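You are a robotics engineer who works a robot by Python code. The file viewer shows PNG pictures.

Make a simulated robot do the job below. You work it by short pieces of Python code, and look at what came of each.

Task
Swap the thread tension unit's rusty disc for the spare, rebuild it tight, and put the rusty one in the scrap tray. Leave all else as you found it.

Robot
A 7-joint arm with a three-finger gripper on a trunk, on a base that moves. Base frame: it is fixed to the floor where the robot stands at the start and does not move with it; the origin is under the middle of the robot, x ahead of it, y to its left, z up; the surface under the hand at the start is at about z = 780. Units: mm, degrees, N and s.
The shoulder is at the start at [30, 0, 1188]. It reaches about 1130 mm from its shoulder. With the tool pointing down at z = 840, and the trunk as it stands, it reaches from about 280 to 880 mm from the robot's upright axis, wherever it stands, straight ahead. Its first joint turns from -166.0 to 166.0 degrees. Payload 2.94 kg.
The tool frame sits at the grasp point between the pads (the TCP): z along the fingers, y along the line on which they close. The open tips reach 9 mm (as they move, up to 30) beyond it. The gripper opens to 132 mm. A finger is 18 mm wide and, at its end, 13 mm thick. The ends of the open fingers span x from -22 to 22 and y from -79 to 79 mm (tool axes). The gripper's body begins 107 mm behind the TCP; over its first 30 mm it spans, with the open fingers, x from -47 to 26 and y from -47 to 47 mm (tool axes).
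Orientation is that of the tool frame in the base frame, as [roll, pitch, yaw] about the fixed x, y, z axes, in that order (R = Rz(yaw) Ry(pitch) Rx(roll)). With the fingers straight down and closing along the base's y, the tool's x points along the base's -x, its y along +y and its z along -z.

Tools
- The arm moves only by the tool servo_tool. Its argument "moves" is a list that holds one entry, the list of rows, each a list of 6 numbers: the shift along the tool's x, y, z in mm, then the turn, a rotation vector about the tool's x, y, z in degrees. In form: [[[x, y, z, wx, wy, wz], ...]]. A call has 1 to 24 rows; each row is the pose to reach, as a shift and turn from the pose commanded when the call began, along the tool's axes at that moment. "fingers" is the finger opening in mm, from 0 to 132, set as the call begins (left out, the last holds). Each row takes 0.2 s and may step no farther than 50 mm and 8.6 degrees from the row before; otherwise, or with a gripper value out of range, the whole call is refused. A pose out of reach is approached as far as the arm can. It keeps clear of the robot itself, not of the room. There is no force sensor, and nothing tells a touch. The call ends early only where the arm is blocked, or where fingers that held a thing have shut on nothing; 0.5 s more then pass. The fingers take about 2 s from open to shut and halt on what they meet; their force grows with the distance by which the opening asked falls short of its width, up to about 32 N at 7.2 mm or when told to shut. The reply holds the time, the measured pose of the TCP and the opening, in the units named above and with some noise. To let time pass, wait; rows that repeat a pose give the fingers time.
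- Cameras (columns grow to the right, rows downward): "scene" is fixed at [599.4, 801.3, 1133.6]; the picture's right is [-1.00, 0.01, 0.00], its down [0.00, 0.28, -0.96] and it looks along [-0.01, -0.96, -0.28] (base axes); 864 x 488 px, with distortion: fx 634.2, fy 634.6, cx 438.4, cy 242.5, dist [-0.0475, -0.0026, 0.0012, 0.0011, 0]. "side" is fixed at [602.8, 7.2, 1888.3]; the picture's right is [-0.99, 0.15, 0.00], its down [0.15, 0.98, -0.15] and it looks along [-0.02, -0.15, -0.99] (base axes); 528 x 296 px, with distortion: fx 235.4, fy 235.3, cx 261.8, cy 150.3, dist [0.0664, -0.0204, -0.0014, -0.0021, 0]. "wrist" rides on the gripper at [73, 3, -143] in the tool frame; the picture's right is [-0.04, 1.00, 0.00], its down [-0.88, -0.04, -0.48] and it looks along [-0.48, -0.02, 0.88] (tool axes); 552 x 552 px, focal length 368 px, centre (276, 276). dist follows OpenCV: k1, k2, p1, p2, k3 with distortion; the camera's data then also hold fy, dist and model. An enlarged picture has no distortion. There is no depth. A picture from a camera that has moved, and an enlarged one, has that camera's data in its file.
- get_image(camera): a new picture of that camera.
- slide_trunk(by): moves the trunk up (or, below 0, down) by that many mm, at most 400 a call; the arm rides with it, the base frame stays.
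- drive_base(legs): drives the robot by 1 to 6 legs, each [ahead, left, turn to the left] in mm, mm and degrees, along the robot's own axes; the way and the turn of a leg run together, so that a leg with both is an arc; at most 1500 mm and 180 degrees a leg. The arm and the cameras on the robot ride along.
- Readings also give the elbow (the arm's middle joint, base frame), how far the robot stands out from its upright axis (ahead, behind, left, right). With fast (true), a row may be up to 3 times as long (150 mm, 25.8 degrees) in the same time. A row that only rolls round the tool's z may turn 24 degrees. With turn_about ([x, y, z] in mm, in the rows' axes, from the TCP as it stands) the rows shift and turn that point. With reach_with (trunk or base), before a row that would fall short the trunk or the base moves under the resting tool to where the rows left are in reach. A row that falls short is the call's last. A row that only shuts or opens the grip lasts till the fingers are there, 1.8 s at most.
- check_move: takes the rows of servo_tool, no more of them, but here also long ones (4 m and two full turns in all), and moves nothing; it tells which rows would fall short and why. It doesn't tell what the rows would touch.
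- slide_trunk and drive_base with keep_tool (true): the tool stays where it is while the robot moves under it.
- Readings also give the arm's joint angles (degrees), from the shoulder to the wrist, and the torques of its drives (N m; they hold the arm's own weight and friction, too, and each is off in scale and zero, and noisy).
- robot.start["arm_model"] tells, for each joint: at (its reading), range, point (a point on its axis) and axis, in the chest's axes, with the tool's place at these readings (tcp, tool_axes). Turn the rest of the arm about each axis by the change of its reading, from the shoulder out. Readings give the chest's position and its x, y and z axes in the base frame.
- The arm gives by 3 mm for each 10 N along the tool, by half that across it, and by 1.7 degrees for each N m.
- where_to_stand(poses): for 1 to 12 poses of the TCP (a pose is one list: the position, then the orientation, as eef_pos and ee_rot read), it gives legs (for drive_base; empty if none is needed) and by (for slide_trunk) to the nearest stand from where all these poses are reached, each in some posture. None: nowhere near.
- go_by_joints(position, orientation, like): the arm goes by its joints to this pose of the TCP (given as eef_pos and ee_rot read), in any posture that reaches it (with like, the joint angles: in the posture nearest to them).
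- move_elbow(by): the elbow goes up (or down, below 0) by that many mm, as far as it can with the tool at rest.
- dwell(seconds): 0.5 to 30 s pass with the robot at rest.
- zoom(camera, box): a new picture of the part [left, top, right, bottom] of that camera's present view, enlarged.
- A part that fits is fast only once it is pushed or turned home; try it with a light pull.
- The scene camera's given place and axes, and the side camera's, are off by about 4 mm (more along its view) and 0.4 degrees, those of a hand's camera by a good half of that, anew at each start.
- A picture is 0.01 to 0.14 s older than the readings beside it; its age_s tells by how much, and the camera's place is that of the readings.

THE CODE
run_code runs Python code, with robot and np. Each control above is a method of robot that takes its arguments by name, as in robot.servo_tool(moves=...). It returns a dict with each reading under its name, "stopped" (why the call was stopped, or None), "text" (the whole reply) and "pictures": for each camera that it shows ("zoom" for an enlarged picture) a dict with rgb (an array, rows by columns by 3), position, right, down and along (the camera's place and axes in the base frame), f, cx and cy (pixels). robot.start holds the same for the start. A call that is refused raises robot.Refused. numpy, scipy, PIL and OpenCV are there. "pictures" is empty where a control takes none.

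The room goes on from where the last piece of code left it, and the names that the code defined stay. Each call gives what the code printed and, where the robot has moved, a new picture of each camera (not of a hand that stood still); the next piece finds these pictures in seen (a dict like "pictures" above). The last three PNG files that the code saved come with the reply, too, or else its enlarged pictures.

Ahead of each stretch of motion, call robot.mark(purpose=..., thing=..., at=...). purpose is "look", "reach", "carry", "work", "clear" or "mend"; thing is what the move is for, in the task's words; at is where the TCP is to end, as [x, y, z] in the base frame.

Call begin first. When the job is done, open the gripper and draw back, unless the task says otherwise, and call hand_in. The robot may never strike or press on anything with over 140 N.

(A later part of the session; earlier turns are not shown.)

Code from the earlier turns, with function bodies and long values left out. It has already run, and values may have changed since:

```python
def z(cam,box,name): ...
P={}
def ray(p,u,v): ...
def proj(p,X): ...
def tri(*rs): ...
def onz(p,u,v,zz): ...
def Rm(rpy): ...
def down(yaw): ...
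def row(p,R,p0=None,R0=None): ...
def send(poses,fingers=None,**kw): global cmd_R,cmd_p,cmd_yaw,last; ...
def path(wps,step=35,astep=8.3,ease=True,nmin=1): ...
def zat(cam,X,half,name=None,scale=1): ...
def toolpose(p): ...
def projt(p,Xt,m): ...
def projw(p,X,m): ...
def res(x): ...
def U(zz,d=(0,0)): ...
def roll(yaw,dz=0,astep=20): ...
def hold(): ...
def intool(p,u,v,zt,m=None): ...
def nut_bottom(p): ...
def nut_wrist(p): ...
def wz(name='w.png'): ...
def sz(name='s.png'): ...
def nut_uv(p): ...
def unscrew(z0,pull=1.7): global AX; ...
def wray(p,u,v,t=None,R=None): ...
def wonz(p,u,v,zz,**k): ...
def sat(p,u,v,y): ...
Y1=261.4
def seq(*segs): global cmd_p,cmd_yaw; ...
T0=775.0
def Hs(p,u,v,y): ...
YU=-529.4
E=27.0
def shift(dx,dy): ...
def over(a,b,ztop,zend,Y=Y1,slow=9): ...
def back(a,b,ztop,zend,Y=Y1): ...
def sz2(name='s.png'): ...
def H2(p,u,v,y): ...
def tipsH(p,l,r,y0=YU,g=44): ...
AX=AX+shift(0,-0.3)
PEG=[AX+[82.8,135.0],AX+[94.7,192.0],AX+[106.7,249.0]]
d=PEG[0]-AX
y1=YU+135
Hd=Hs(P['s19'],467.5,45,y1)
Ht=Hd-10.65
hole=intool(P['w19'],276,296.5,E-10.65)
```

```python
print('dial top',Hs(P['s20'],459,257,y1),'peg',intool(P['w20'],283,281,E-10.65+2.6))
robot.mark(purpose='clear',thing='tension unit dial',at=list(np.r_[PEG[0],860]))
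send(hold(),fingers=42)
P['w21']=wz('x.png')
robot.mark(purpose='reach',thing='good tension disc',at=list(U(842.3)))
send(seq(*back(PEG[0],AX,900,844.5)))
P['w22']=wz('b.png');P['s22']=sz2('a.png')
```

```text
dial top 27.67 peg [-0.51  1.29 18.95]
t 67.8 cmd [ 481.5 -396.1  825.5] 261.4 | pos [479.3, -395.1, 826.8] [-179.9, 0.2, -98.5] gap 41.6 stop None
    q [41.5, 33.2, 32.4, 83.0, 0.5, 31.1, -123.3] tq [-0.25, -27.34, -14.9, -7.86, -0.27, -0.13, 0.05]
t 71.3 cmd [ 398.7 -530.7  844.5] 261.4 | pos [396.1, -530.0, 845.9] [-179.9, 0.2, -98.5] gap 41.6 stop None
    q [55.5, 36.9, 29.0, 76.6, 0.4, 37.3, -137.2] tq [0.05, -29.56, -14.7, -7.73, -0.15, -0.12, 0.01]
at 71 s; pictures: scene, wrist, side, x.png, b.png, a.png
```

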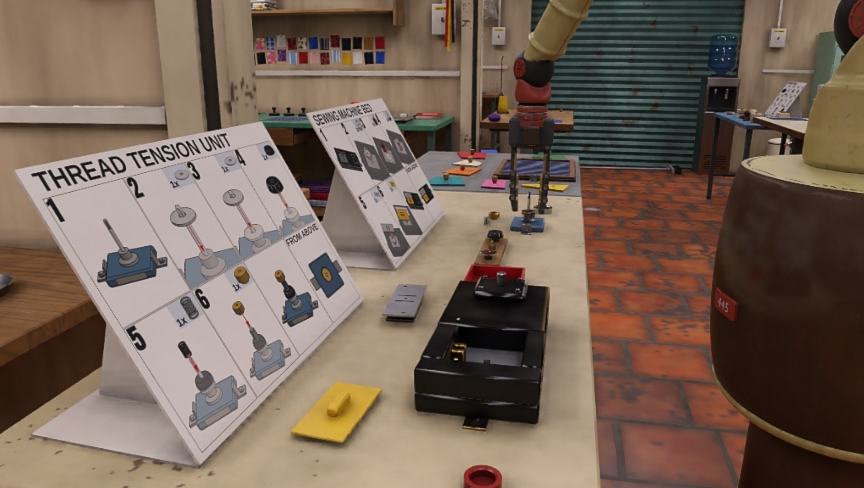

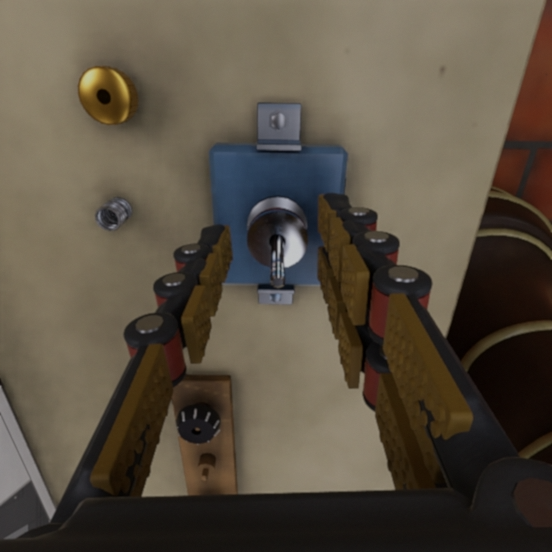

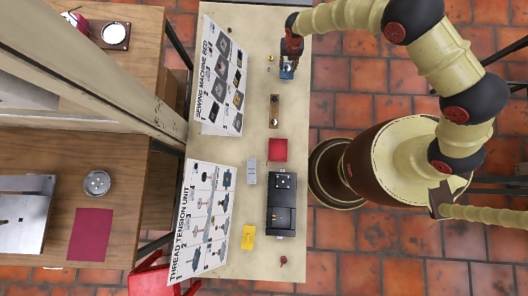

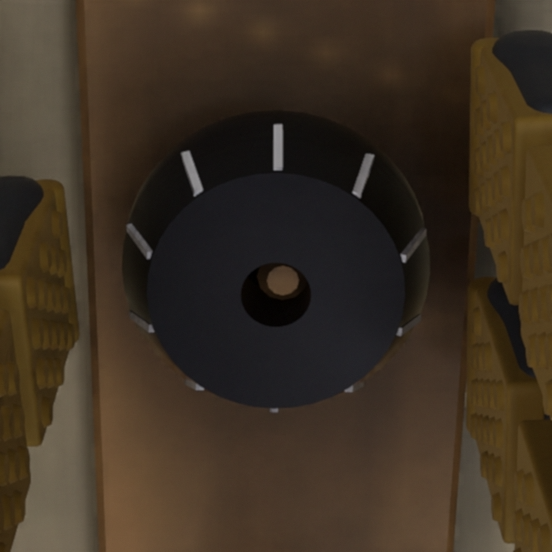

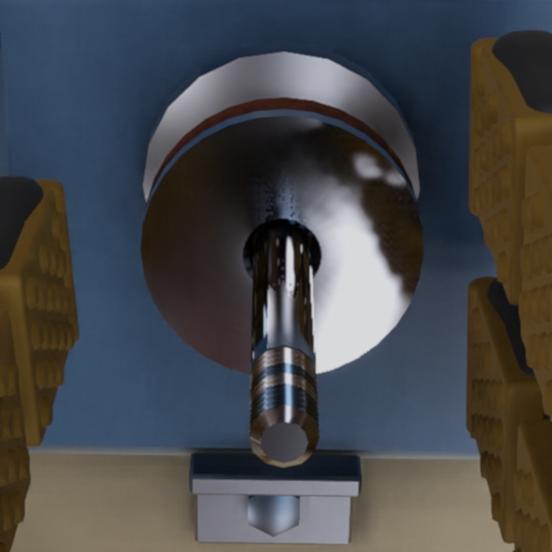

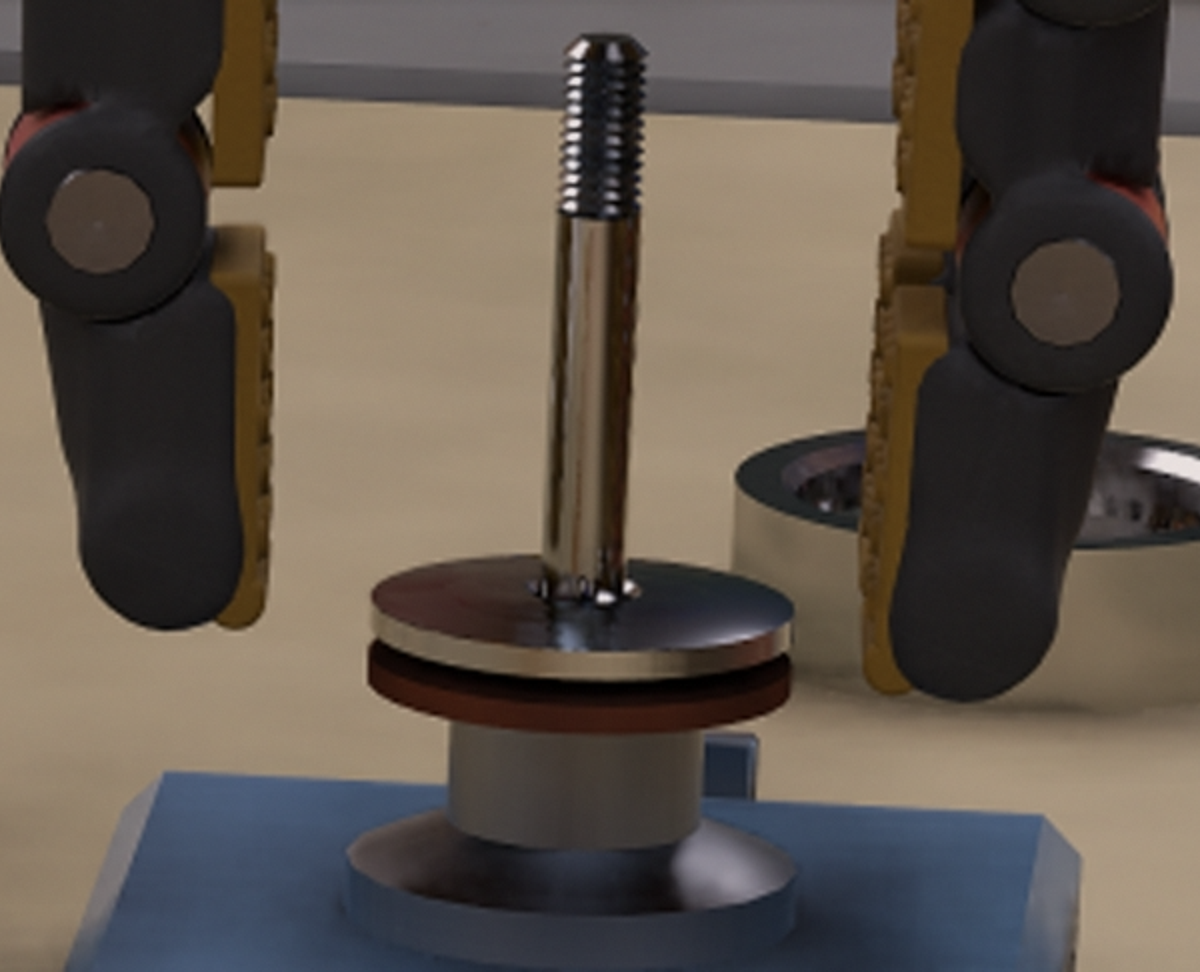

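```python
th=tipsH(P['s22'],(237,629),(890,695),g=42);Ht=np.mean(th);print(th)
po=intool(P['w22'],284.5,442,E-(77.5-Ht));dc=intool(P['w22'],282,253,E-(37.1-Ht));print(po,dc)
AX=AX+shift(np.clip(0.5*(po[0]+dc[0])+0.4,-1,1),dc[1]-0.65)
zd=844.5-(Ht-33.2);print(AX,zd)
robot.mark(purpose='reach',thing='good tension disc',at=list(U(zd)))
send(seq((U(zd),Y1,4)))
send(hold(),fingers=24.5)
P['w23']=wz('b.png');P['s23']=sz2('a.png')
```

```text
(np.float64(35.57), np.float64(35.46))
[ -0.41   1.18 -14.98] [-0.14  1.24 25.41]
[ 398.10936674 -530.73112722] 842.185
t 71.9 cmd [ 398.1 -530.7  842.2] 261.4 | pos [396.4, -530.0, 843.3] [-179.9, 0.2, -98.5] gap 41.6 stop None
    q [55.6, 37.0, 29.1, 76.6, 0.4, 37.0, -137.3] tq [-0.79, -29.97, -14.83, -8.13, -0.19, -0.12, 0.02]
t 73.4 cmd [ 398.1 -530.7  842.2] 261.4 | pos [396.5, -529.9, 843.5] [180.0, 0.2, -98.5] gap 28.3 stop None
    q [55.5, 37.2, 29.0, 76.5, 0.3, 37.3, -137.2] tq [-0.18, -27.67, -14.88, -7.98, -0.24, 0.12, 0.13]
at 73 s; pictures: scene, wrist, side, b.png, a.png
```

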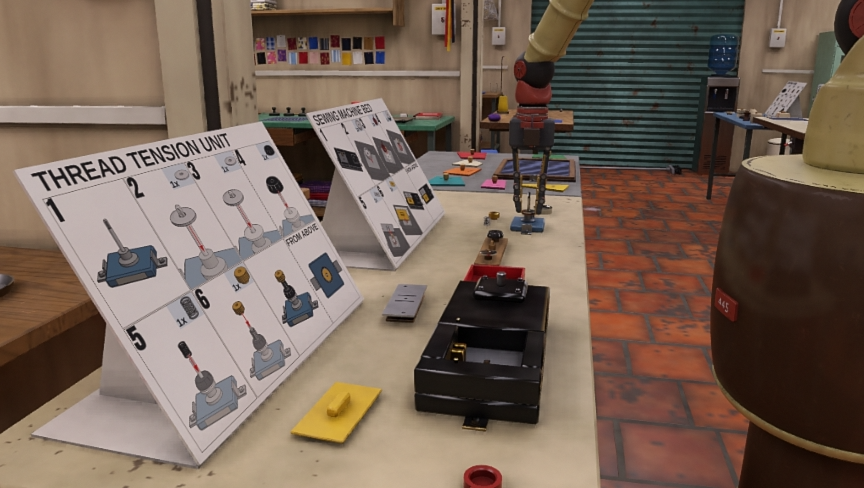

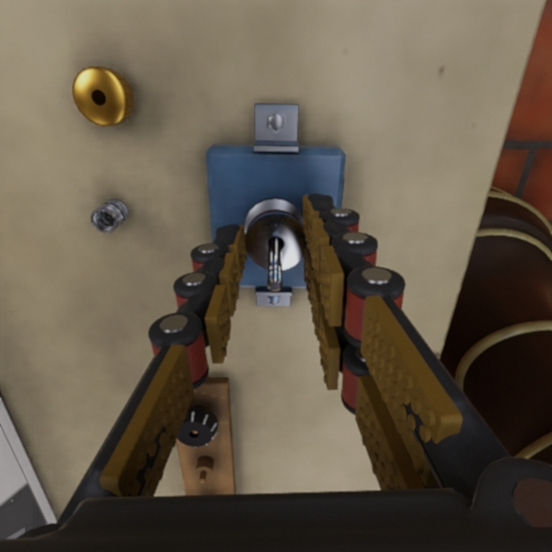

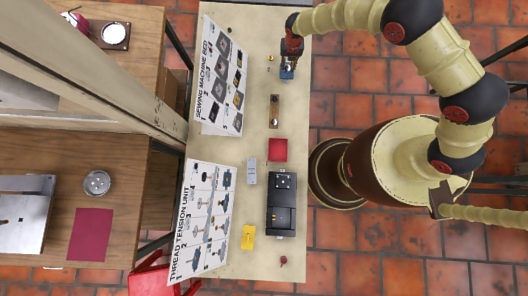

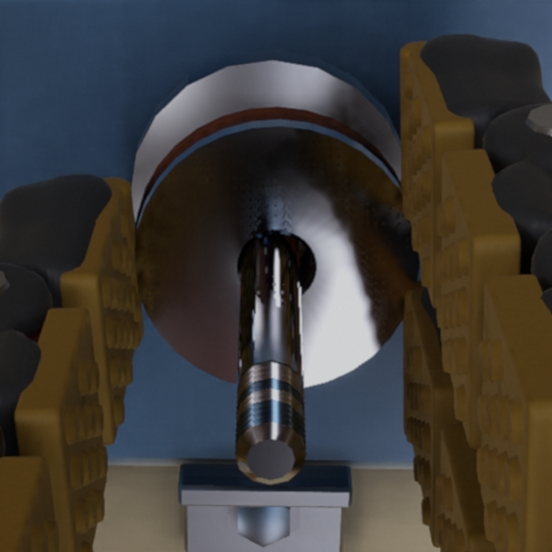

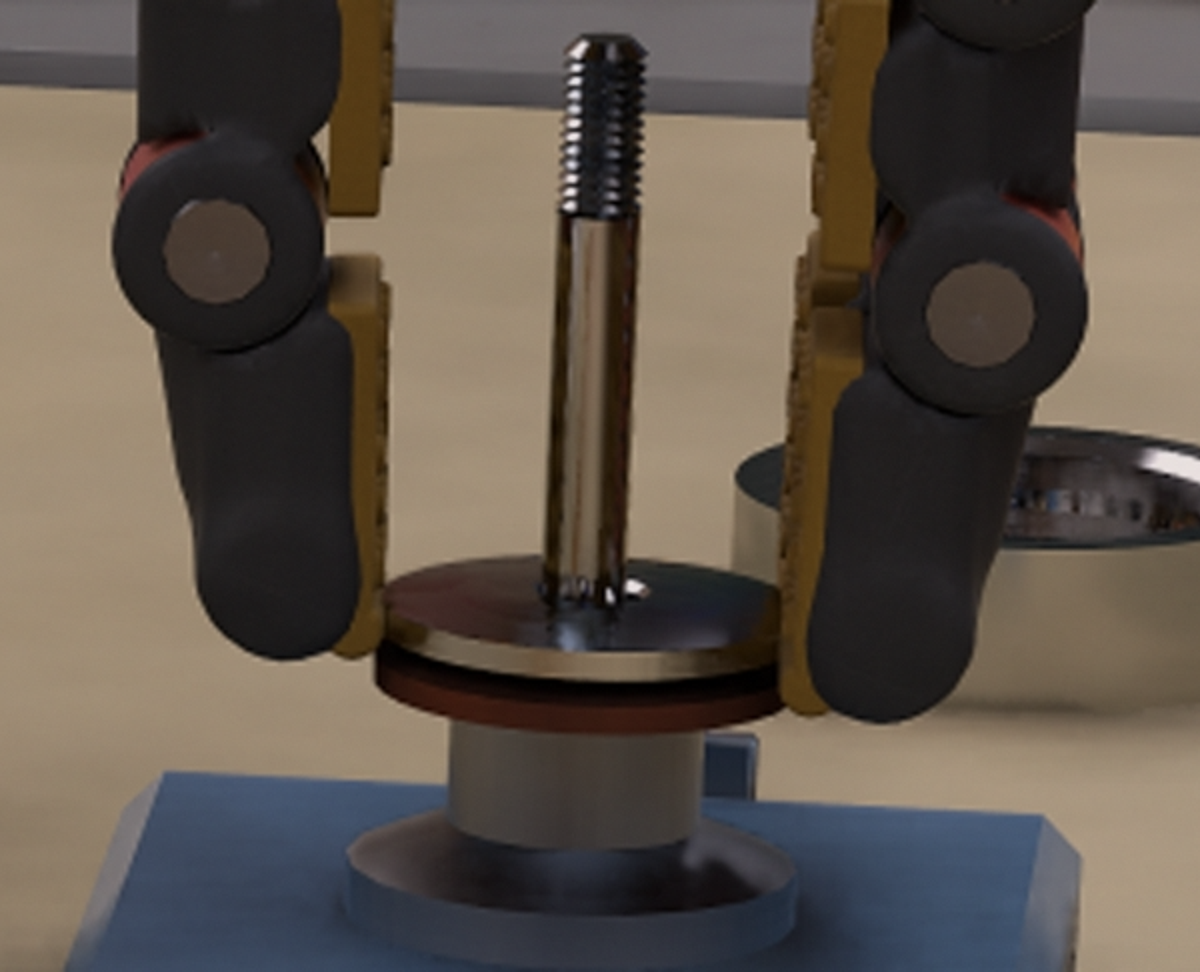

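```python
print(tipsH(P['s23'],(352,658),(805,716),g=28))
AX=AX+shift(0,-0.4)
robot.mark(purpose='carry',thing='good tension disc',at=list(np.r_[PEG[1],826]))
send(seq((U(zd+5),Y1,2.6),(U(zd+20),Y1,5)))
P['w24']=wz('b.png');P['s24']=sz2('a.png')
```

```text
(np.float64(33.68), np.float64(33.69))
t 74.9 cmd [ 398.5 -530.8  862.2] 261.4 | pos [396.5, -530.7, 863.5] [179.9, 0.3, -98.6] gap 28.3 stop None
    q [55.5, 35.5, 28.5, 77.2, 0.3, 38.7, -137.2] tq [-0.52, -28.91, -15.58, -8.24, -0.08, -0.09, 0.02]
at 75 s; pictures: scene, wrist, side, b.png, a.png
```

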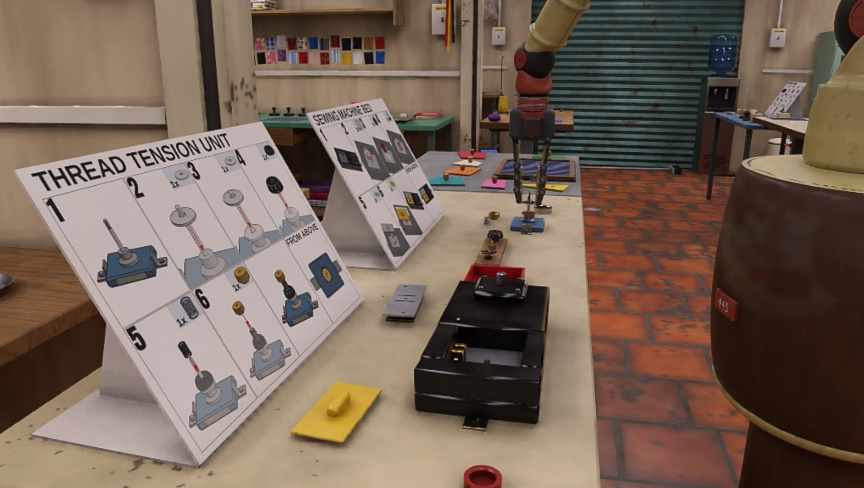

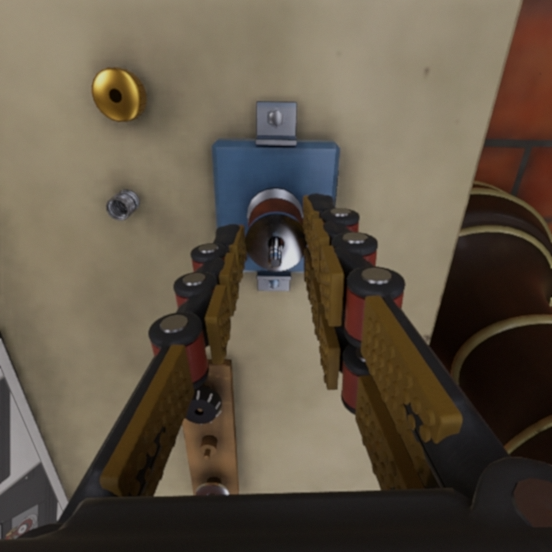

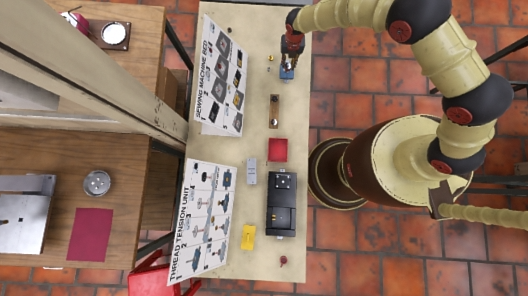

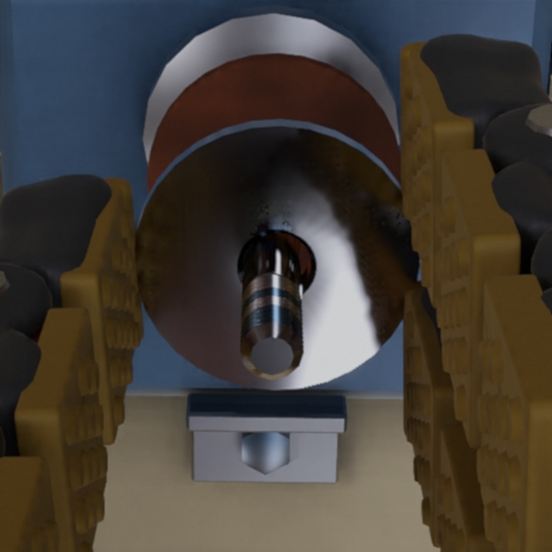

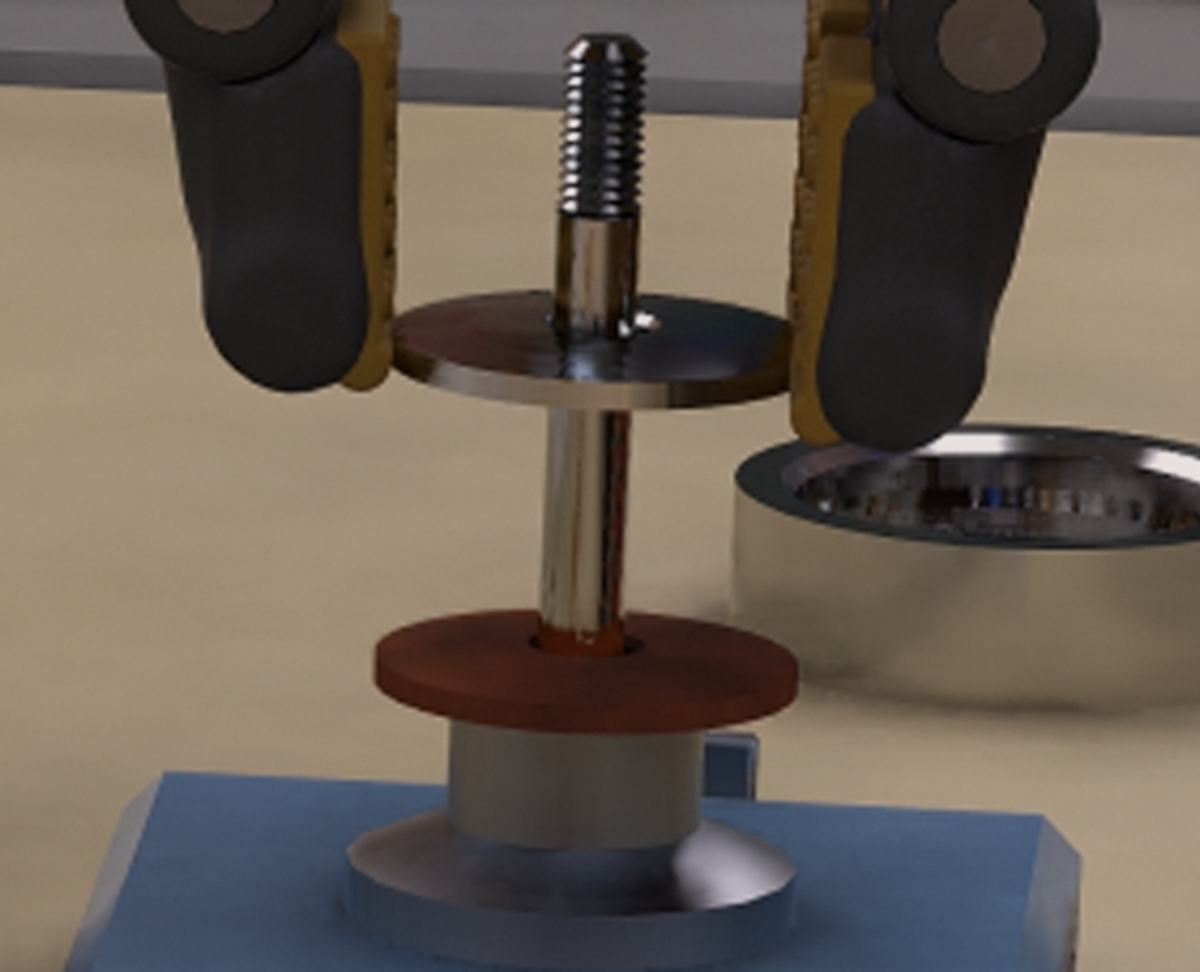

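```python
robot.mark(purpose='carry',thing='good tension disc',at=list(np.r_[PEG[1],825.7]))
PEG[1]=PEG[1]+shift(0,0.5);PEG[2]=PEG[2]+shift(0,0.5)
d=PEG[1]-AX
send(seq((U(894),Y1,7),(U(900,0.07*d),Y1,20),(U(898,0.75*d),Y1,38),(U(891,0.95*d),Y1,25),(U(880,d),Y1,10)))
P['w25']=wz('b.png');P['s25']=zat('scene',np.r_[PEG[1],825],40,'a.png')
```

```text
t 78.1 cmd [ 493.1 -338.6  880. ] 261.4 | pos [489.7, -338.5, 880.3] [179.8, 0.3, -98.6] gap 28.3 stop None
    q [36.5, 24.9, 32.9, 88.8, 0.5, 33.2, -118.3] tq [0.79, -27.07, -15.09, -7.28, -0.11, -0.06, -0.02]
at 78 s; pictures: scene, wrist, side, b.png, a.png
```

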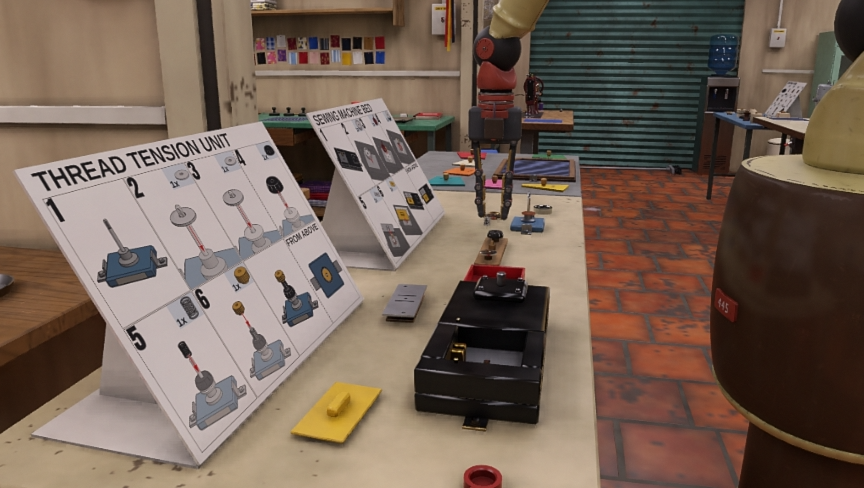

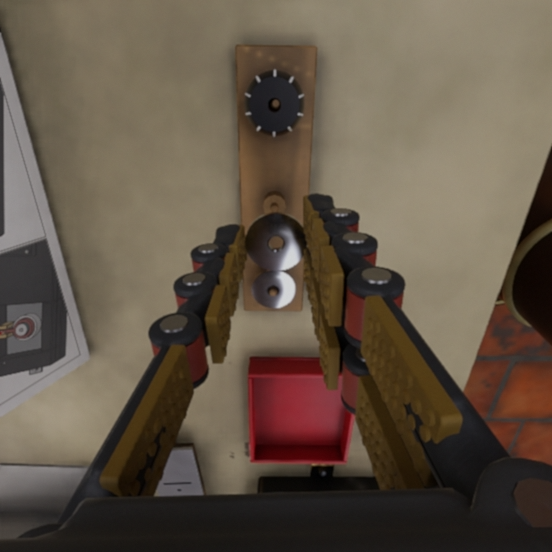

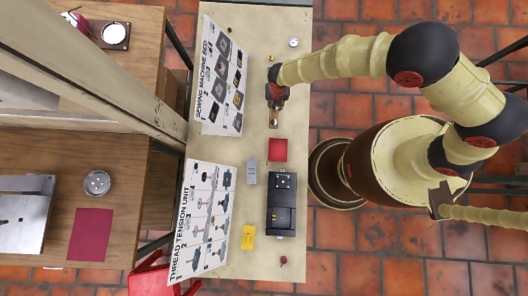

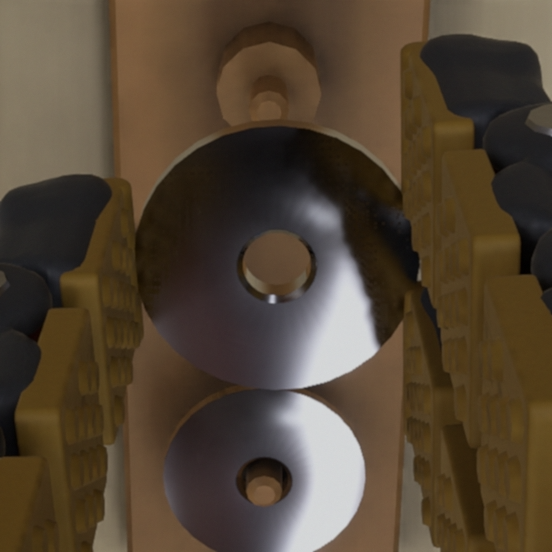

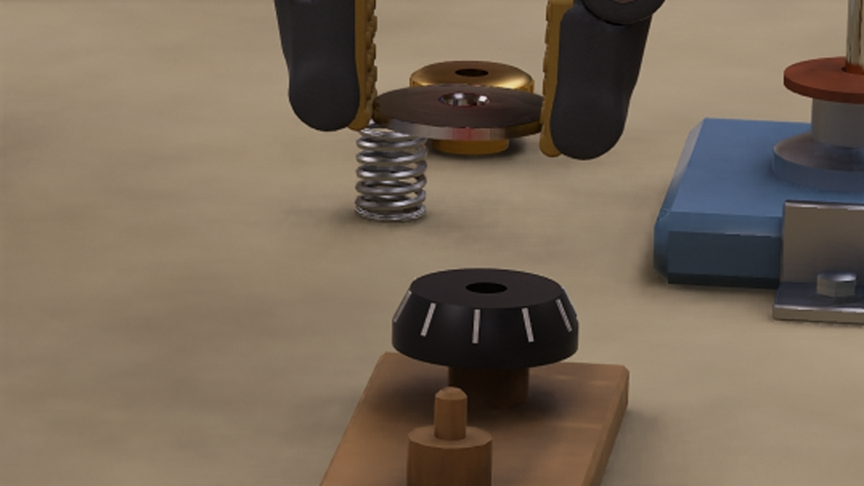

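```python
y2=YU+192.3
a=sat(P['s25'],464,99.5,y2);b=sat(P['s25'],451,390,y2);print(a,b)
Hd=a[2]-T0;Ht=Hd-3.45
hole=intool(P['w25'],277,266,E-3.45);pg=intool(P['w25'],268,110,E+Ht-(b[2]-T0));print(hole,pg,'spare peg',intool(P['w25'],262.5,492,E+Ht-25.5))
dy=0.5*((pg[1]-0.7-hole[1])+(a[0]-b[0]));dx=pg[0]-hole[0];print(dx,dy)
assert abs(dx)<2.5 and abs(dy)<2.5
PEG[1]=PEG[1]+shift(dx,dy)
zp=880-(Hd-3.7-(b[2]-T0-8.3))+0.1;print(zp)
robot.mark(purpose='carry',thing='good tension disc',at=list(np.r_[PEG[1],zp]))
send(seq((np.r_[PEG[1],zp+12],Y1,14),(np.r_[PEG[1],zp],Y1,3.2)))
P['w26']=wz('b.png');P['s26']=zat('scene',np.r_[PEG[1],803],20,'a.png')
```

```text
[ 489.09 -337.1   850.34] [ 490.03 -337.1   800.94]
[-0.8   0.68 23.55] [-5.000e-02 -2.700e-01  7.295e+01] spare peg [-58.67  -3.59  73.39]
0.75 -1.2949999999999988
826.1
t 79.8 cmd [ 494.2 -339.6  826.1] 261.4 | pos [492.2, -338.7, 828.2] [179.8, 0.3, -98.6] gap 28.3 stop None
    q [36.5, 30.0, 34.7, 86.2, 0.5, 29.1, -118.4] tq [-1.15, -25.81, -14.53, -6.94, -0.19, -0.11, 0.03]
at 80 s; pictures: scene, wrist, side, b.png, a.png
```

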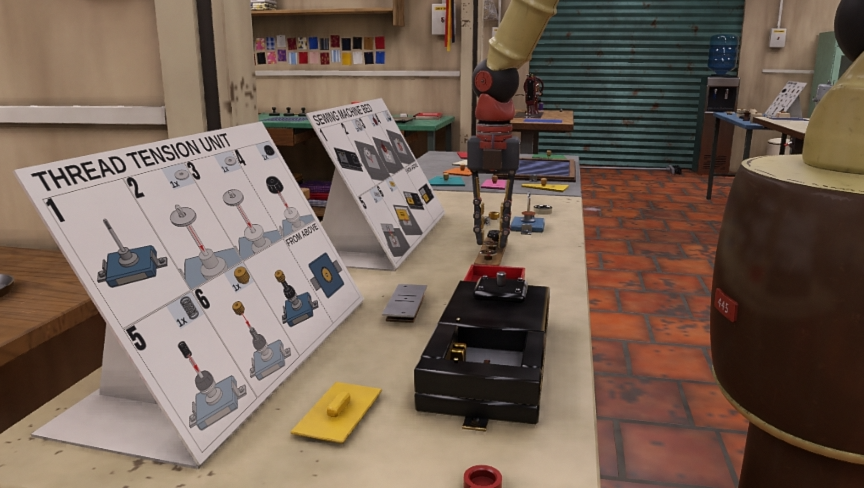

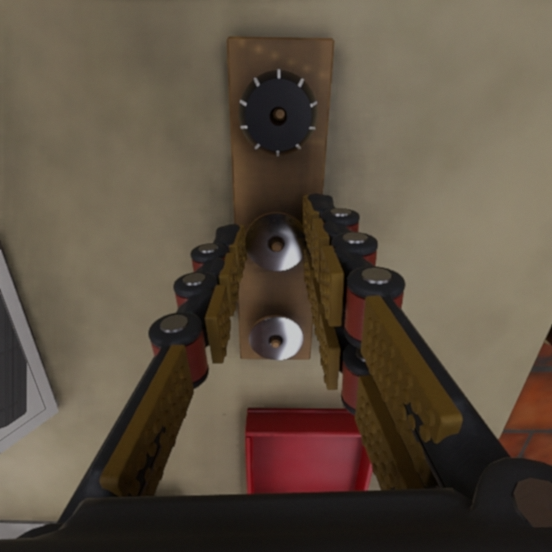

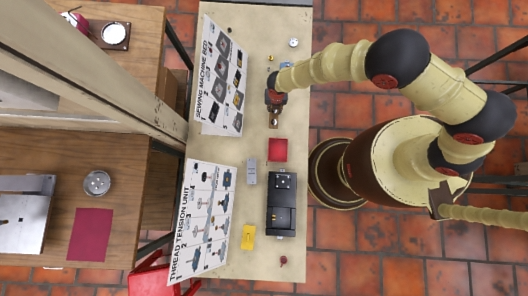

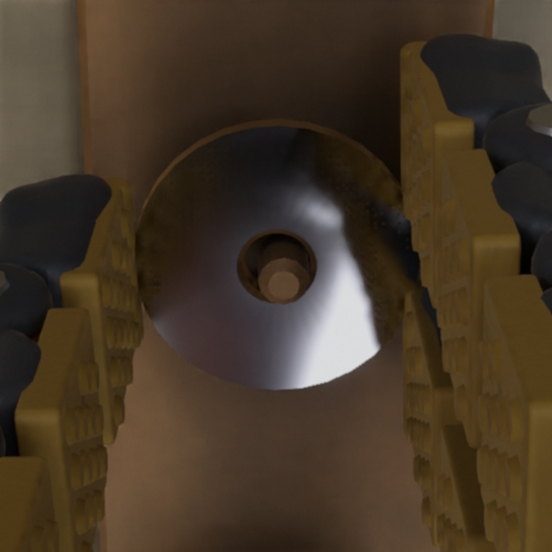

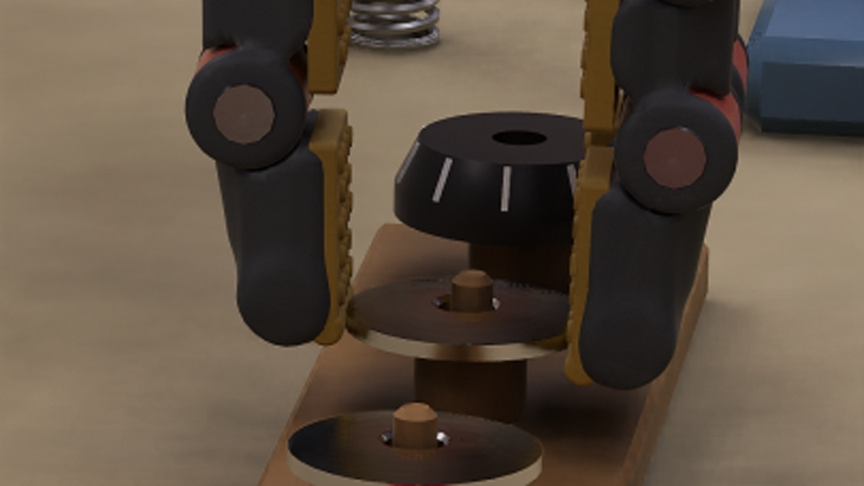

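```python
P['w26f']=seen['wrist']
robot.mark(purpose='clear',thing='good tension disc',at=list(np.r_[PEG[1],860]))
send(hold(),fingers=42)
P['w27']=wz('x.png')
P['w27b']=z('wrist',[216,280,336,400],'y.png')
AX=AX+shift(0,0.0)
robot.mark(purpose='reach',thing='rusty disc',at=list(U(837.5)))
send(seq(*back(PEG[1],AX,900,837.7)))
P['w28']=wz('b.png');P['s28']=sz2('a.png')
```

```text
t 80.7 cmd [ 494.2 -339.6  826.1] 261.4 | pos [492.2, -338.5, 828.4] [179.9, -0.2, -98.6] gap 41.5 stop None
    q [36.3, 29.8, 34.8, 86.3, -0.3, 28.7, -117.5] tq [-0.18, -26.19, -14.69, -6.67, -0.13, 0.08, 0.04]
t 85.0 cmd [ 398.5 -530.8  837.7] 261.4 | pos [395.7, -531.3, 837.8] [180.0, 0.1, -98.7] gap 41.5 stop None
    q [55.5, 37.2, 29.8, 75.9, 0.2, 36.8, -137.1] tq [-0.22, -30.39, -15.68, -7.53, -0.28, -0.15, 0.14]
at 85 s; pictures: scene, wrist, side, y.png, b.png, a.png
```

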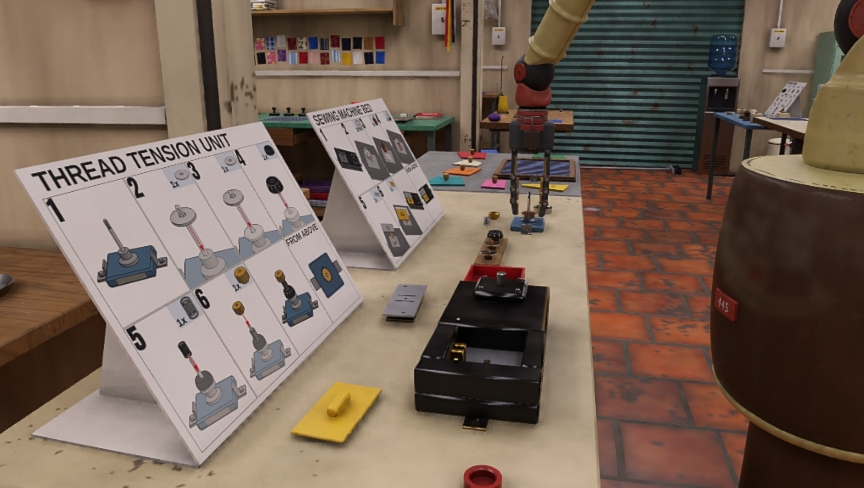

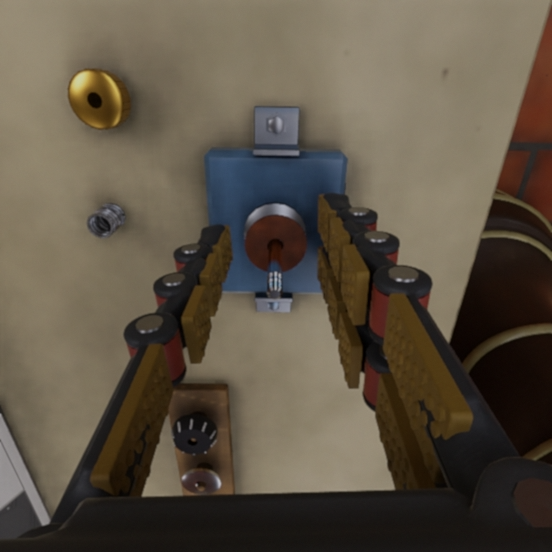

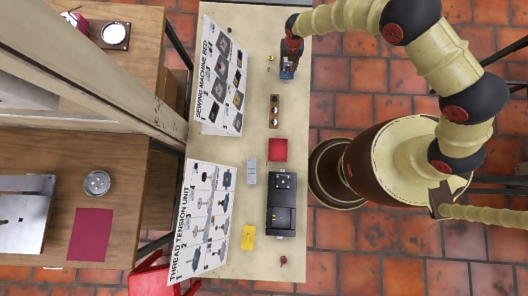

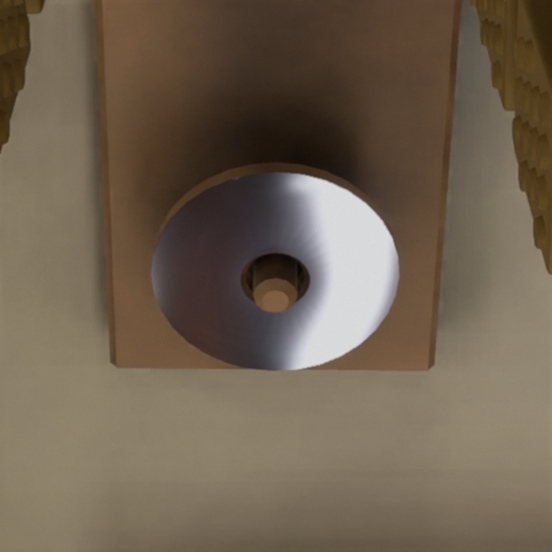

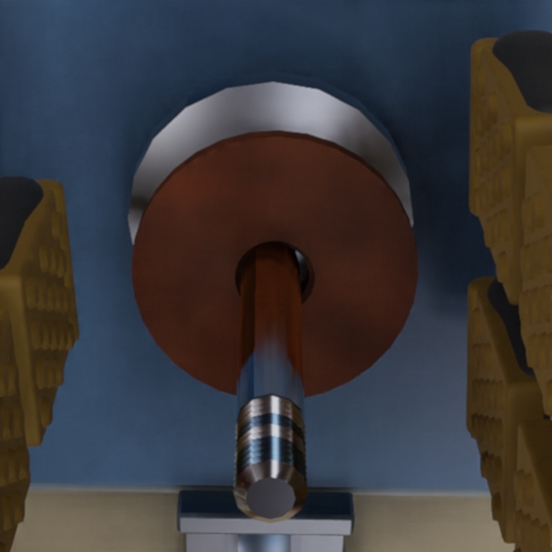

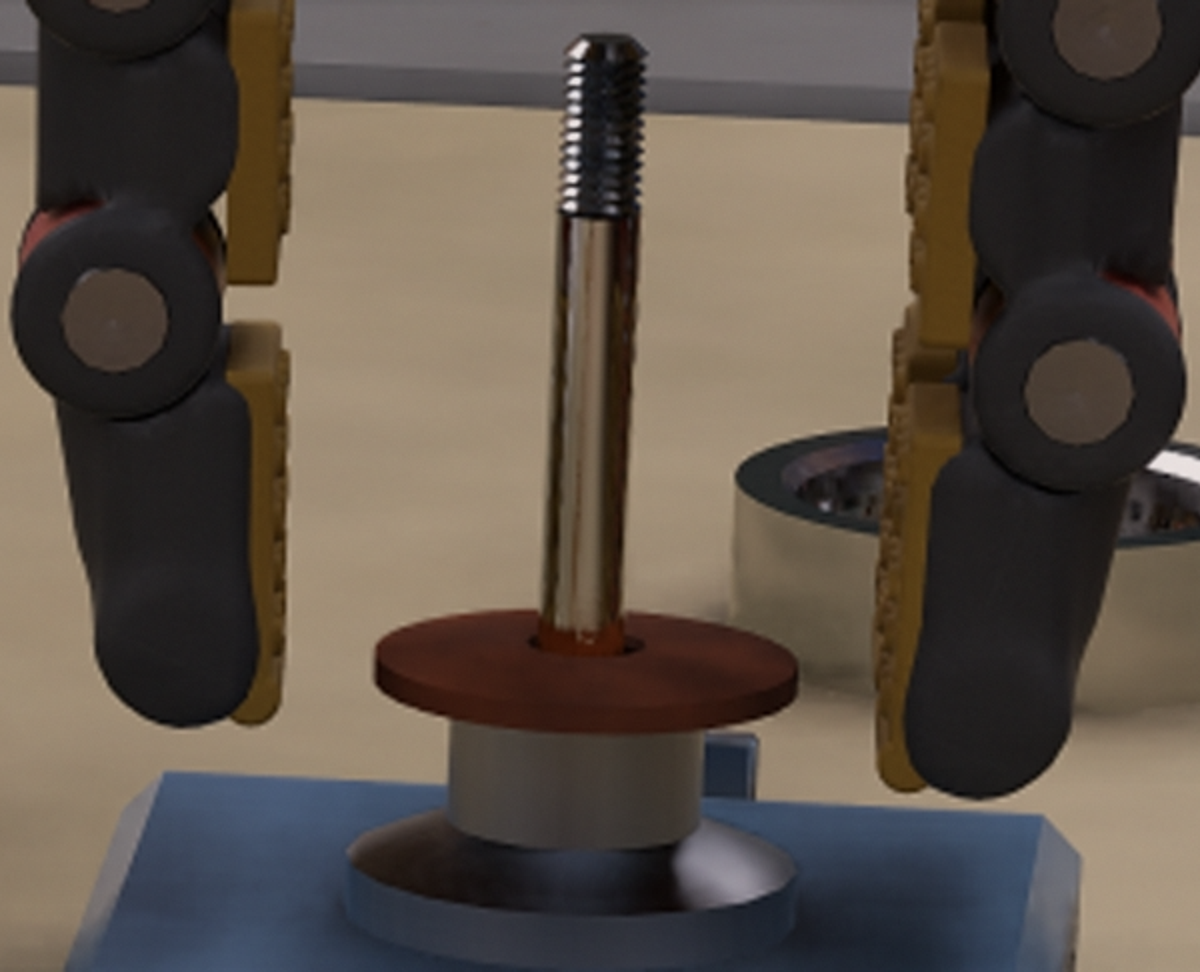

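```python
th=tipsH(P['s28'],(252,726),(905,792),g=42);Ht=np.mean(th);print(th)
po=intool(P['w28'],270,497,E-(77.5-Ht));dc=intool(P['w28'],275,276,E-(33.35-Ht));print(po,dc)
# tray: rim corners seen in w19b (tips H 68.3, peg1 at tool (-0.66,1.19)) and in the scene picture
def rel(p,u,v,Ht,H,ref):
    o=intool(p,u,v,E+Ht-H);return down(Y1).apply([o[0]-ref[0],o[1]-ref[1],0])[:2]
for (u,v),(su,sv) in (((139,340),(202,383)),((459,344),(725,417))):
    Hh=25
    for i in range(6):
        d=rel(P['w19b'],u,v,68.3,Hh,(-0.66,1.19));Hh=Hs(P['s_rack'],su,sv,y1+d[1])
    print(d,Hh,sat(P['s_rack'],su,sv,y1+d[1])[0]-477.75)
wf=dict(f=368.3,cx=276,cy=276)
cs=np.array([rel(wf,u,v,71.9,Hh,(-0.05,-0.27)) for u,v in((248,374),(357,376),(349,463),(251,461))])
print(cs+PEG[1],cs.mean(0)+PEG[1])
print('spare',rel(P['w27b'],275,280,17.8,21.3,(0,0)),'good',intool(P['w27'],277,266,E-3.45))
P['t_tray']=z('side',[257,134,297,166],'a.png')
P['s_tray']=z('scene',[460,255,535,295],'b.png')
```

```text
(np.float64(28.43), np.float64(28.41))
[ -1.54  -0.12 -22.08] [-1.29  0.44 22.07]
[ 59.07775586 187.93890087] 22.48 58.690000000000055
[-28.59923289 206.92316129] 22.52 -28.810000000000002
[[ 540.32001523 -211.17504063]
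 [ 456.37927462 -192.56367404]
 [ 472.98840571  -85.81710845]
 [ 561.66531847 -106.34828579]] [ 507.83825351 -148.97602723]
spare [10.89928011 59.09460968] good [-0.8   0.68 23.55]
at 85 s; pictures: a.png, b.png
```

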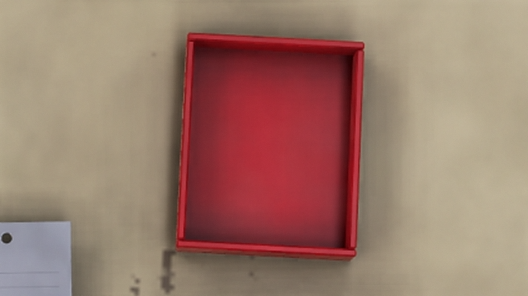

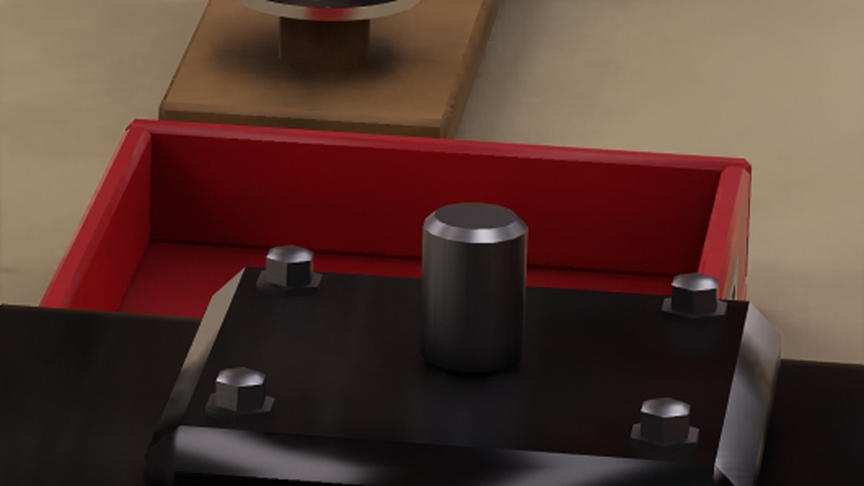

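```python
print('floor',Hs(P['s_tray'],152,242,y1+191.5))
AX=AX+shift(-0.7,-0.3)
robot.mark(purpose='reach',thing='rusty disc',at=list(U(837.9)))
send([(U(837.9),Y1)],fingers=24.5)
if last['finger_gap']>30: send(hold(),fingers=24.5)
print(last['finger_gap']);assert 26<last['finger_gap']<30.5
TR=np.array([505.5,-158.]);d=TR-AX
robot.mark(purpose='carry',thing='rusty disc to the scrap tray',at=list(np.r_[TR,812.3]))
send(seq((U(843),Y1,2.6),(U(894),Y1,6.5),(U(900,0.04*d),Y1,20),(U(898,0.8*d),Y1,45),(U(888,0.95*d),Y1,32),(U(870,d),Y1,15)))
P['w29']=wz('c.png')
send(seq((np.r_[TR,825],Y1,16),(np.r_[TR,815],Y1,5)))
P['w30']=wz('b.png');P['s30']=zat('scene',np.r_[TR,795],28,'a.png')
```

```text
floor 5.06
t 86.5 cmd [ 398.9 -530.1  837.9] 261.4 | pos [396.0, -530.3, 838.3] [179.9, 0.2, -98.7] gap 28.4 stop None
    q [55.4, 37.3, 29.8, 75.8, 0.1, 37.1, -136.9] tq [0.18, -29.15, -15.51, -7.74, -0.26, -0.11, 0.08]
28.4
t 91.7 cmd [ 505.5 -158.   870. ] 261.4 | pos [504.2, -158.5, 870.7] [179.9, 0.1, -98.7] gap 28.4 stop None
    q [18.6, 17.4, 38.2, 98.1, 0.4, 26.2, -100.3] tq [-0.27, -22.57, -14.17, -6.68, -0.21, 0.08, 0.12]
t 93.1 cmd [ 505.5 -158.   815. ] 261.4 | pos [503.2, -159.1, 814.4] [179.9, 0.1, -98.7] gap 28.4 stop None
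    q [18.7, 23.0, 40.6, 95.1, 0.4, 21.2, -100.5] tq [-0.13, -23.61, -12.99, -5.52, -0.16, -0.02, 0.07]
at 93 s; pictures: scene, wrist, side, c.png, b.png, a.png
```

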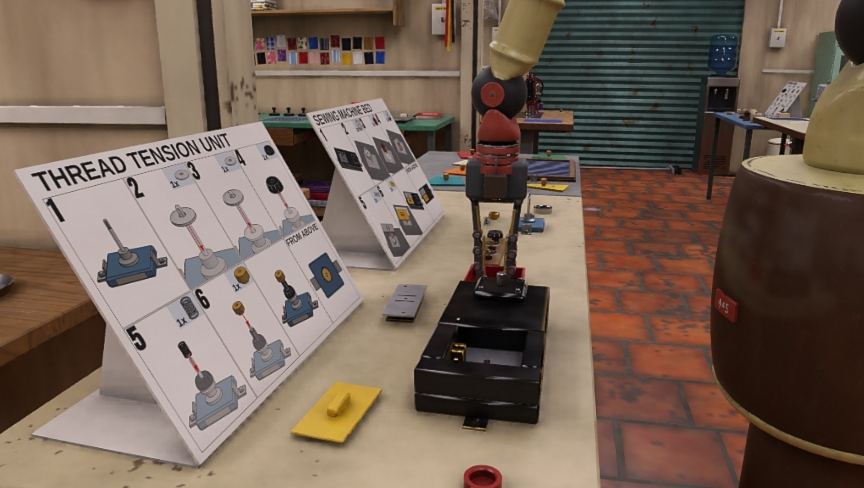

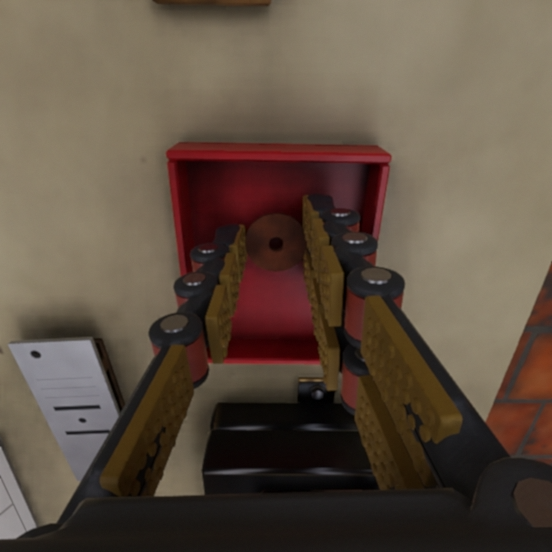

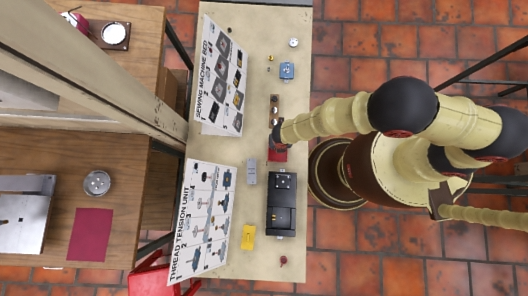

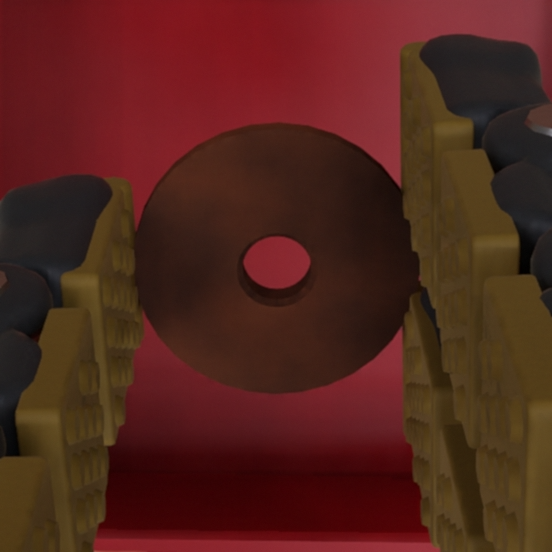

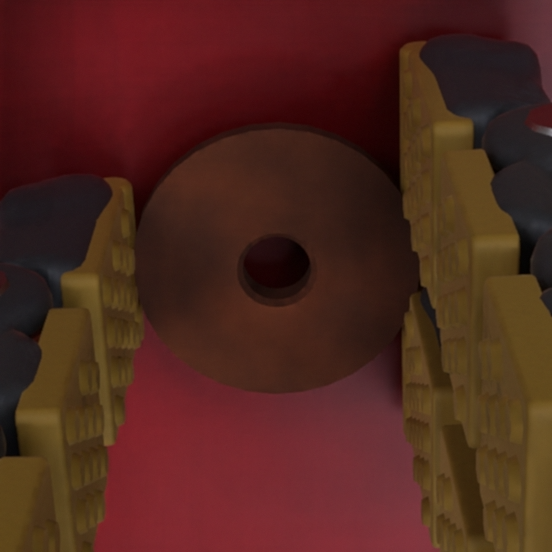

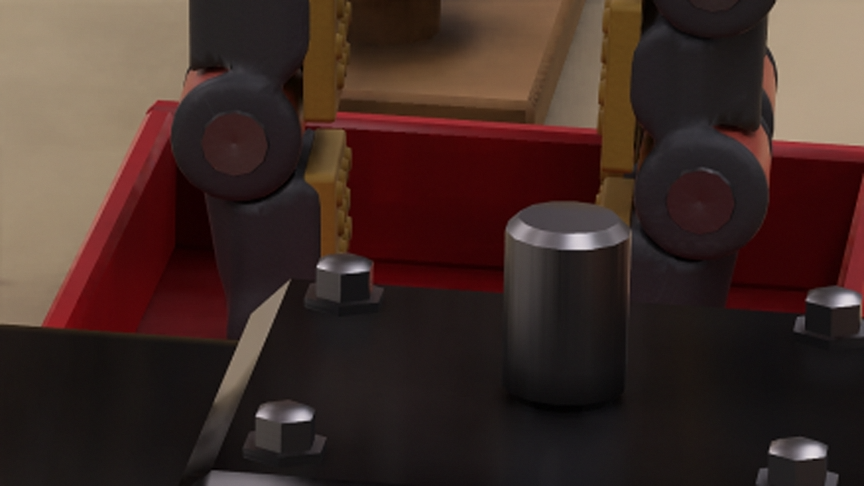

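```python
K=H2(P['s28'],115,320,YU+11-0.15*32)-28.42
Ht=Hs(P['s30'],235,143,-157.8+11-0.15*25)-K;print(K,'tips',Ht)
if Ht>6.2:
    send([(np.r_[TR,815-(Ht-5.3)],Y1)])
robot.mark(purpose='clear',thing='rusty disc',at=list(np.r_[TR,850]))
send(hold(),fingers=40)
P['w31']=wz('x.png')
PEG[2]=PEG[1]+[10.9,59.1]-shift(-0.6,0.68);print(PEG[2]);d=PEG[2]-TR
robot.mark(purpose='reach',thing='spare disc',at=list(np.r_[PEG[2],824]))
send(seq((np.r_[TR,824],Y1,10),(np.r_[TR,845],Y1,22),(np.r_[TR+0.12*d,858],Y1,25),(np.r_[TR+0.88*d,858],Y1,33),(np.r_[PEG[2],848],Y1,20),(np.r_[PEG[2],830],Y1,10),(np.r_[PEG[2],825],Y1,6)))
P['w32']=wz('b.png');P['s32']=zat('scene',np.r_[PEG[2],803],20,'a.png')
```

```text
30.0 tips 6.270000000000003
t 94.0 cmd [ 505.5 -158.   814. ] 261.4 | pos [503.5, -158.8, 814.2] [179.9, 0.1, -98.7] gap 28.4 stop None
    q [18.6, 23.0, 40.7, 95.0, 0.4, 21.1, -100.4] tq [-0.08, -23.32, -13.2, -6.02, -0.17, -0.01, 0.09]
t 94.7 cmd [ 505.5 -158.   814. ] 261.4 | pos [503.8, -157.7, 812.9] [179.8, 0.1, -98.6] gap 39.5 stop None
    q [18.7, 23.1, 40.7, 95.0, 0.4, 21.2, -100.5] tq [-0.24, -23.9, -13.13, -5.36, -0.17, 0.01, 0.11]
[ 505.72521979 -281.16338088]
t 97.3 cmd [ 505.7 -281.2  825. ] 261.4 | pos [503.1, -281.3, 825.0] [180.0, 0.1, -98.5] gap 39.5 stop None
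    q [30.9, 27.2, 37.3, 88.5, 0.3, 26.8, -112.7] tq [-0.29, -25.63, -13.64, -6.44, -0.07, -0.04, -0.07]
at 97 s; pictures: scene, wrist, side, x.png, b.png, a.png
```

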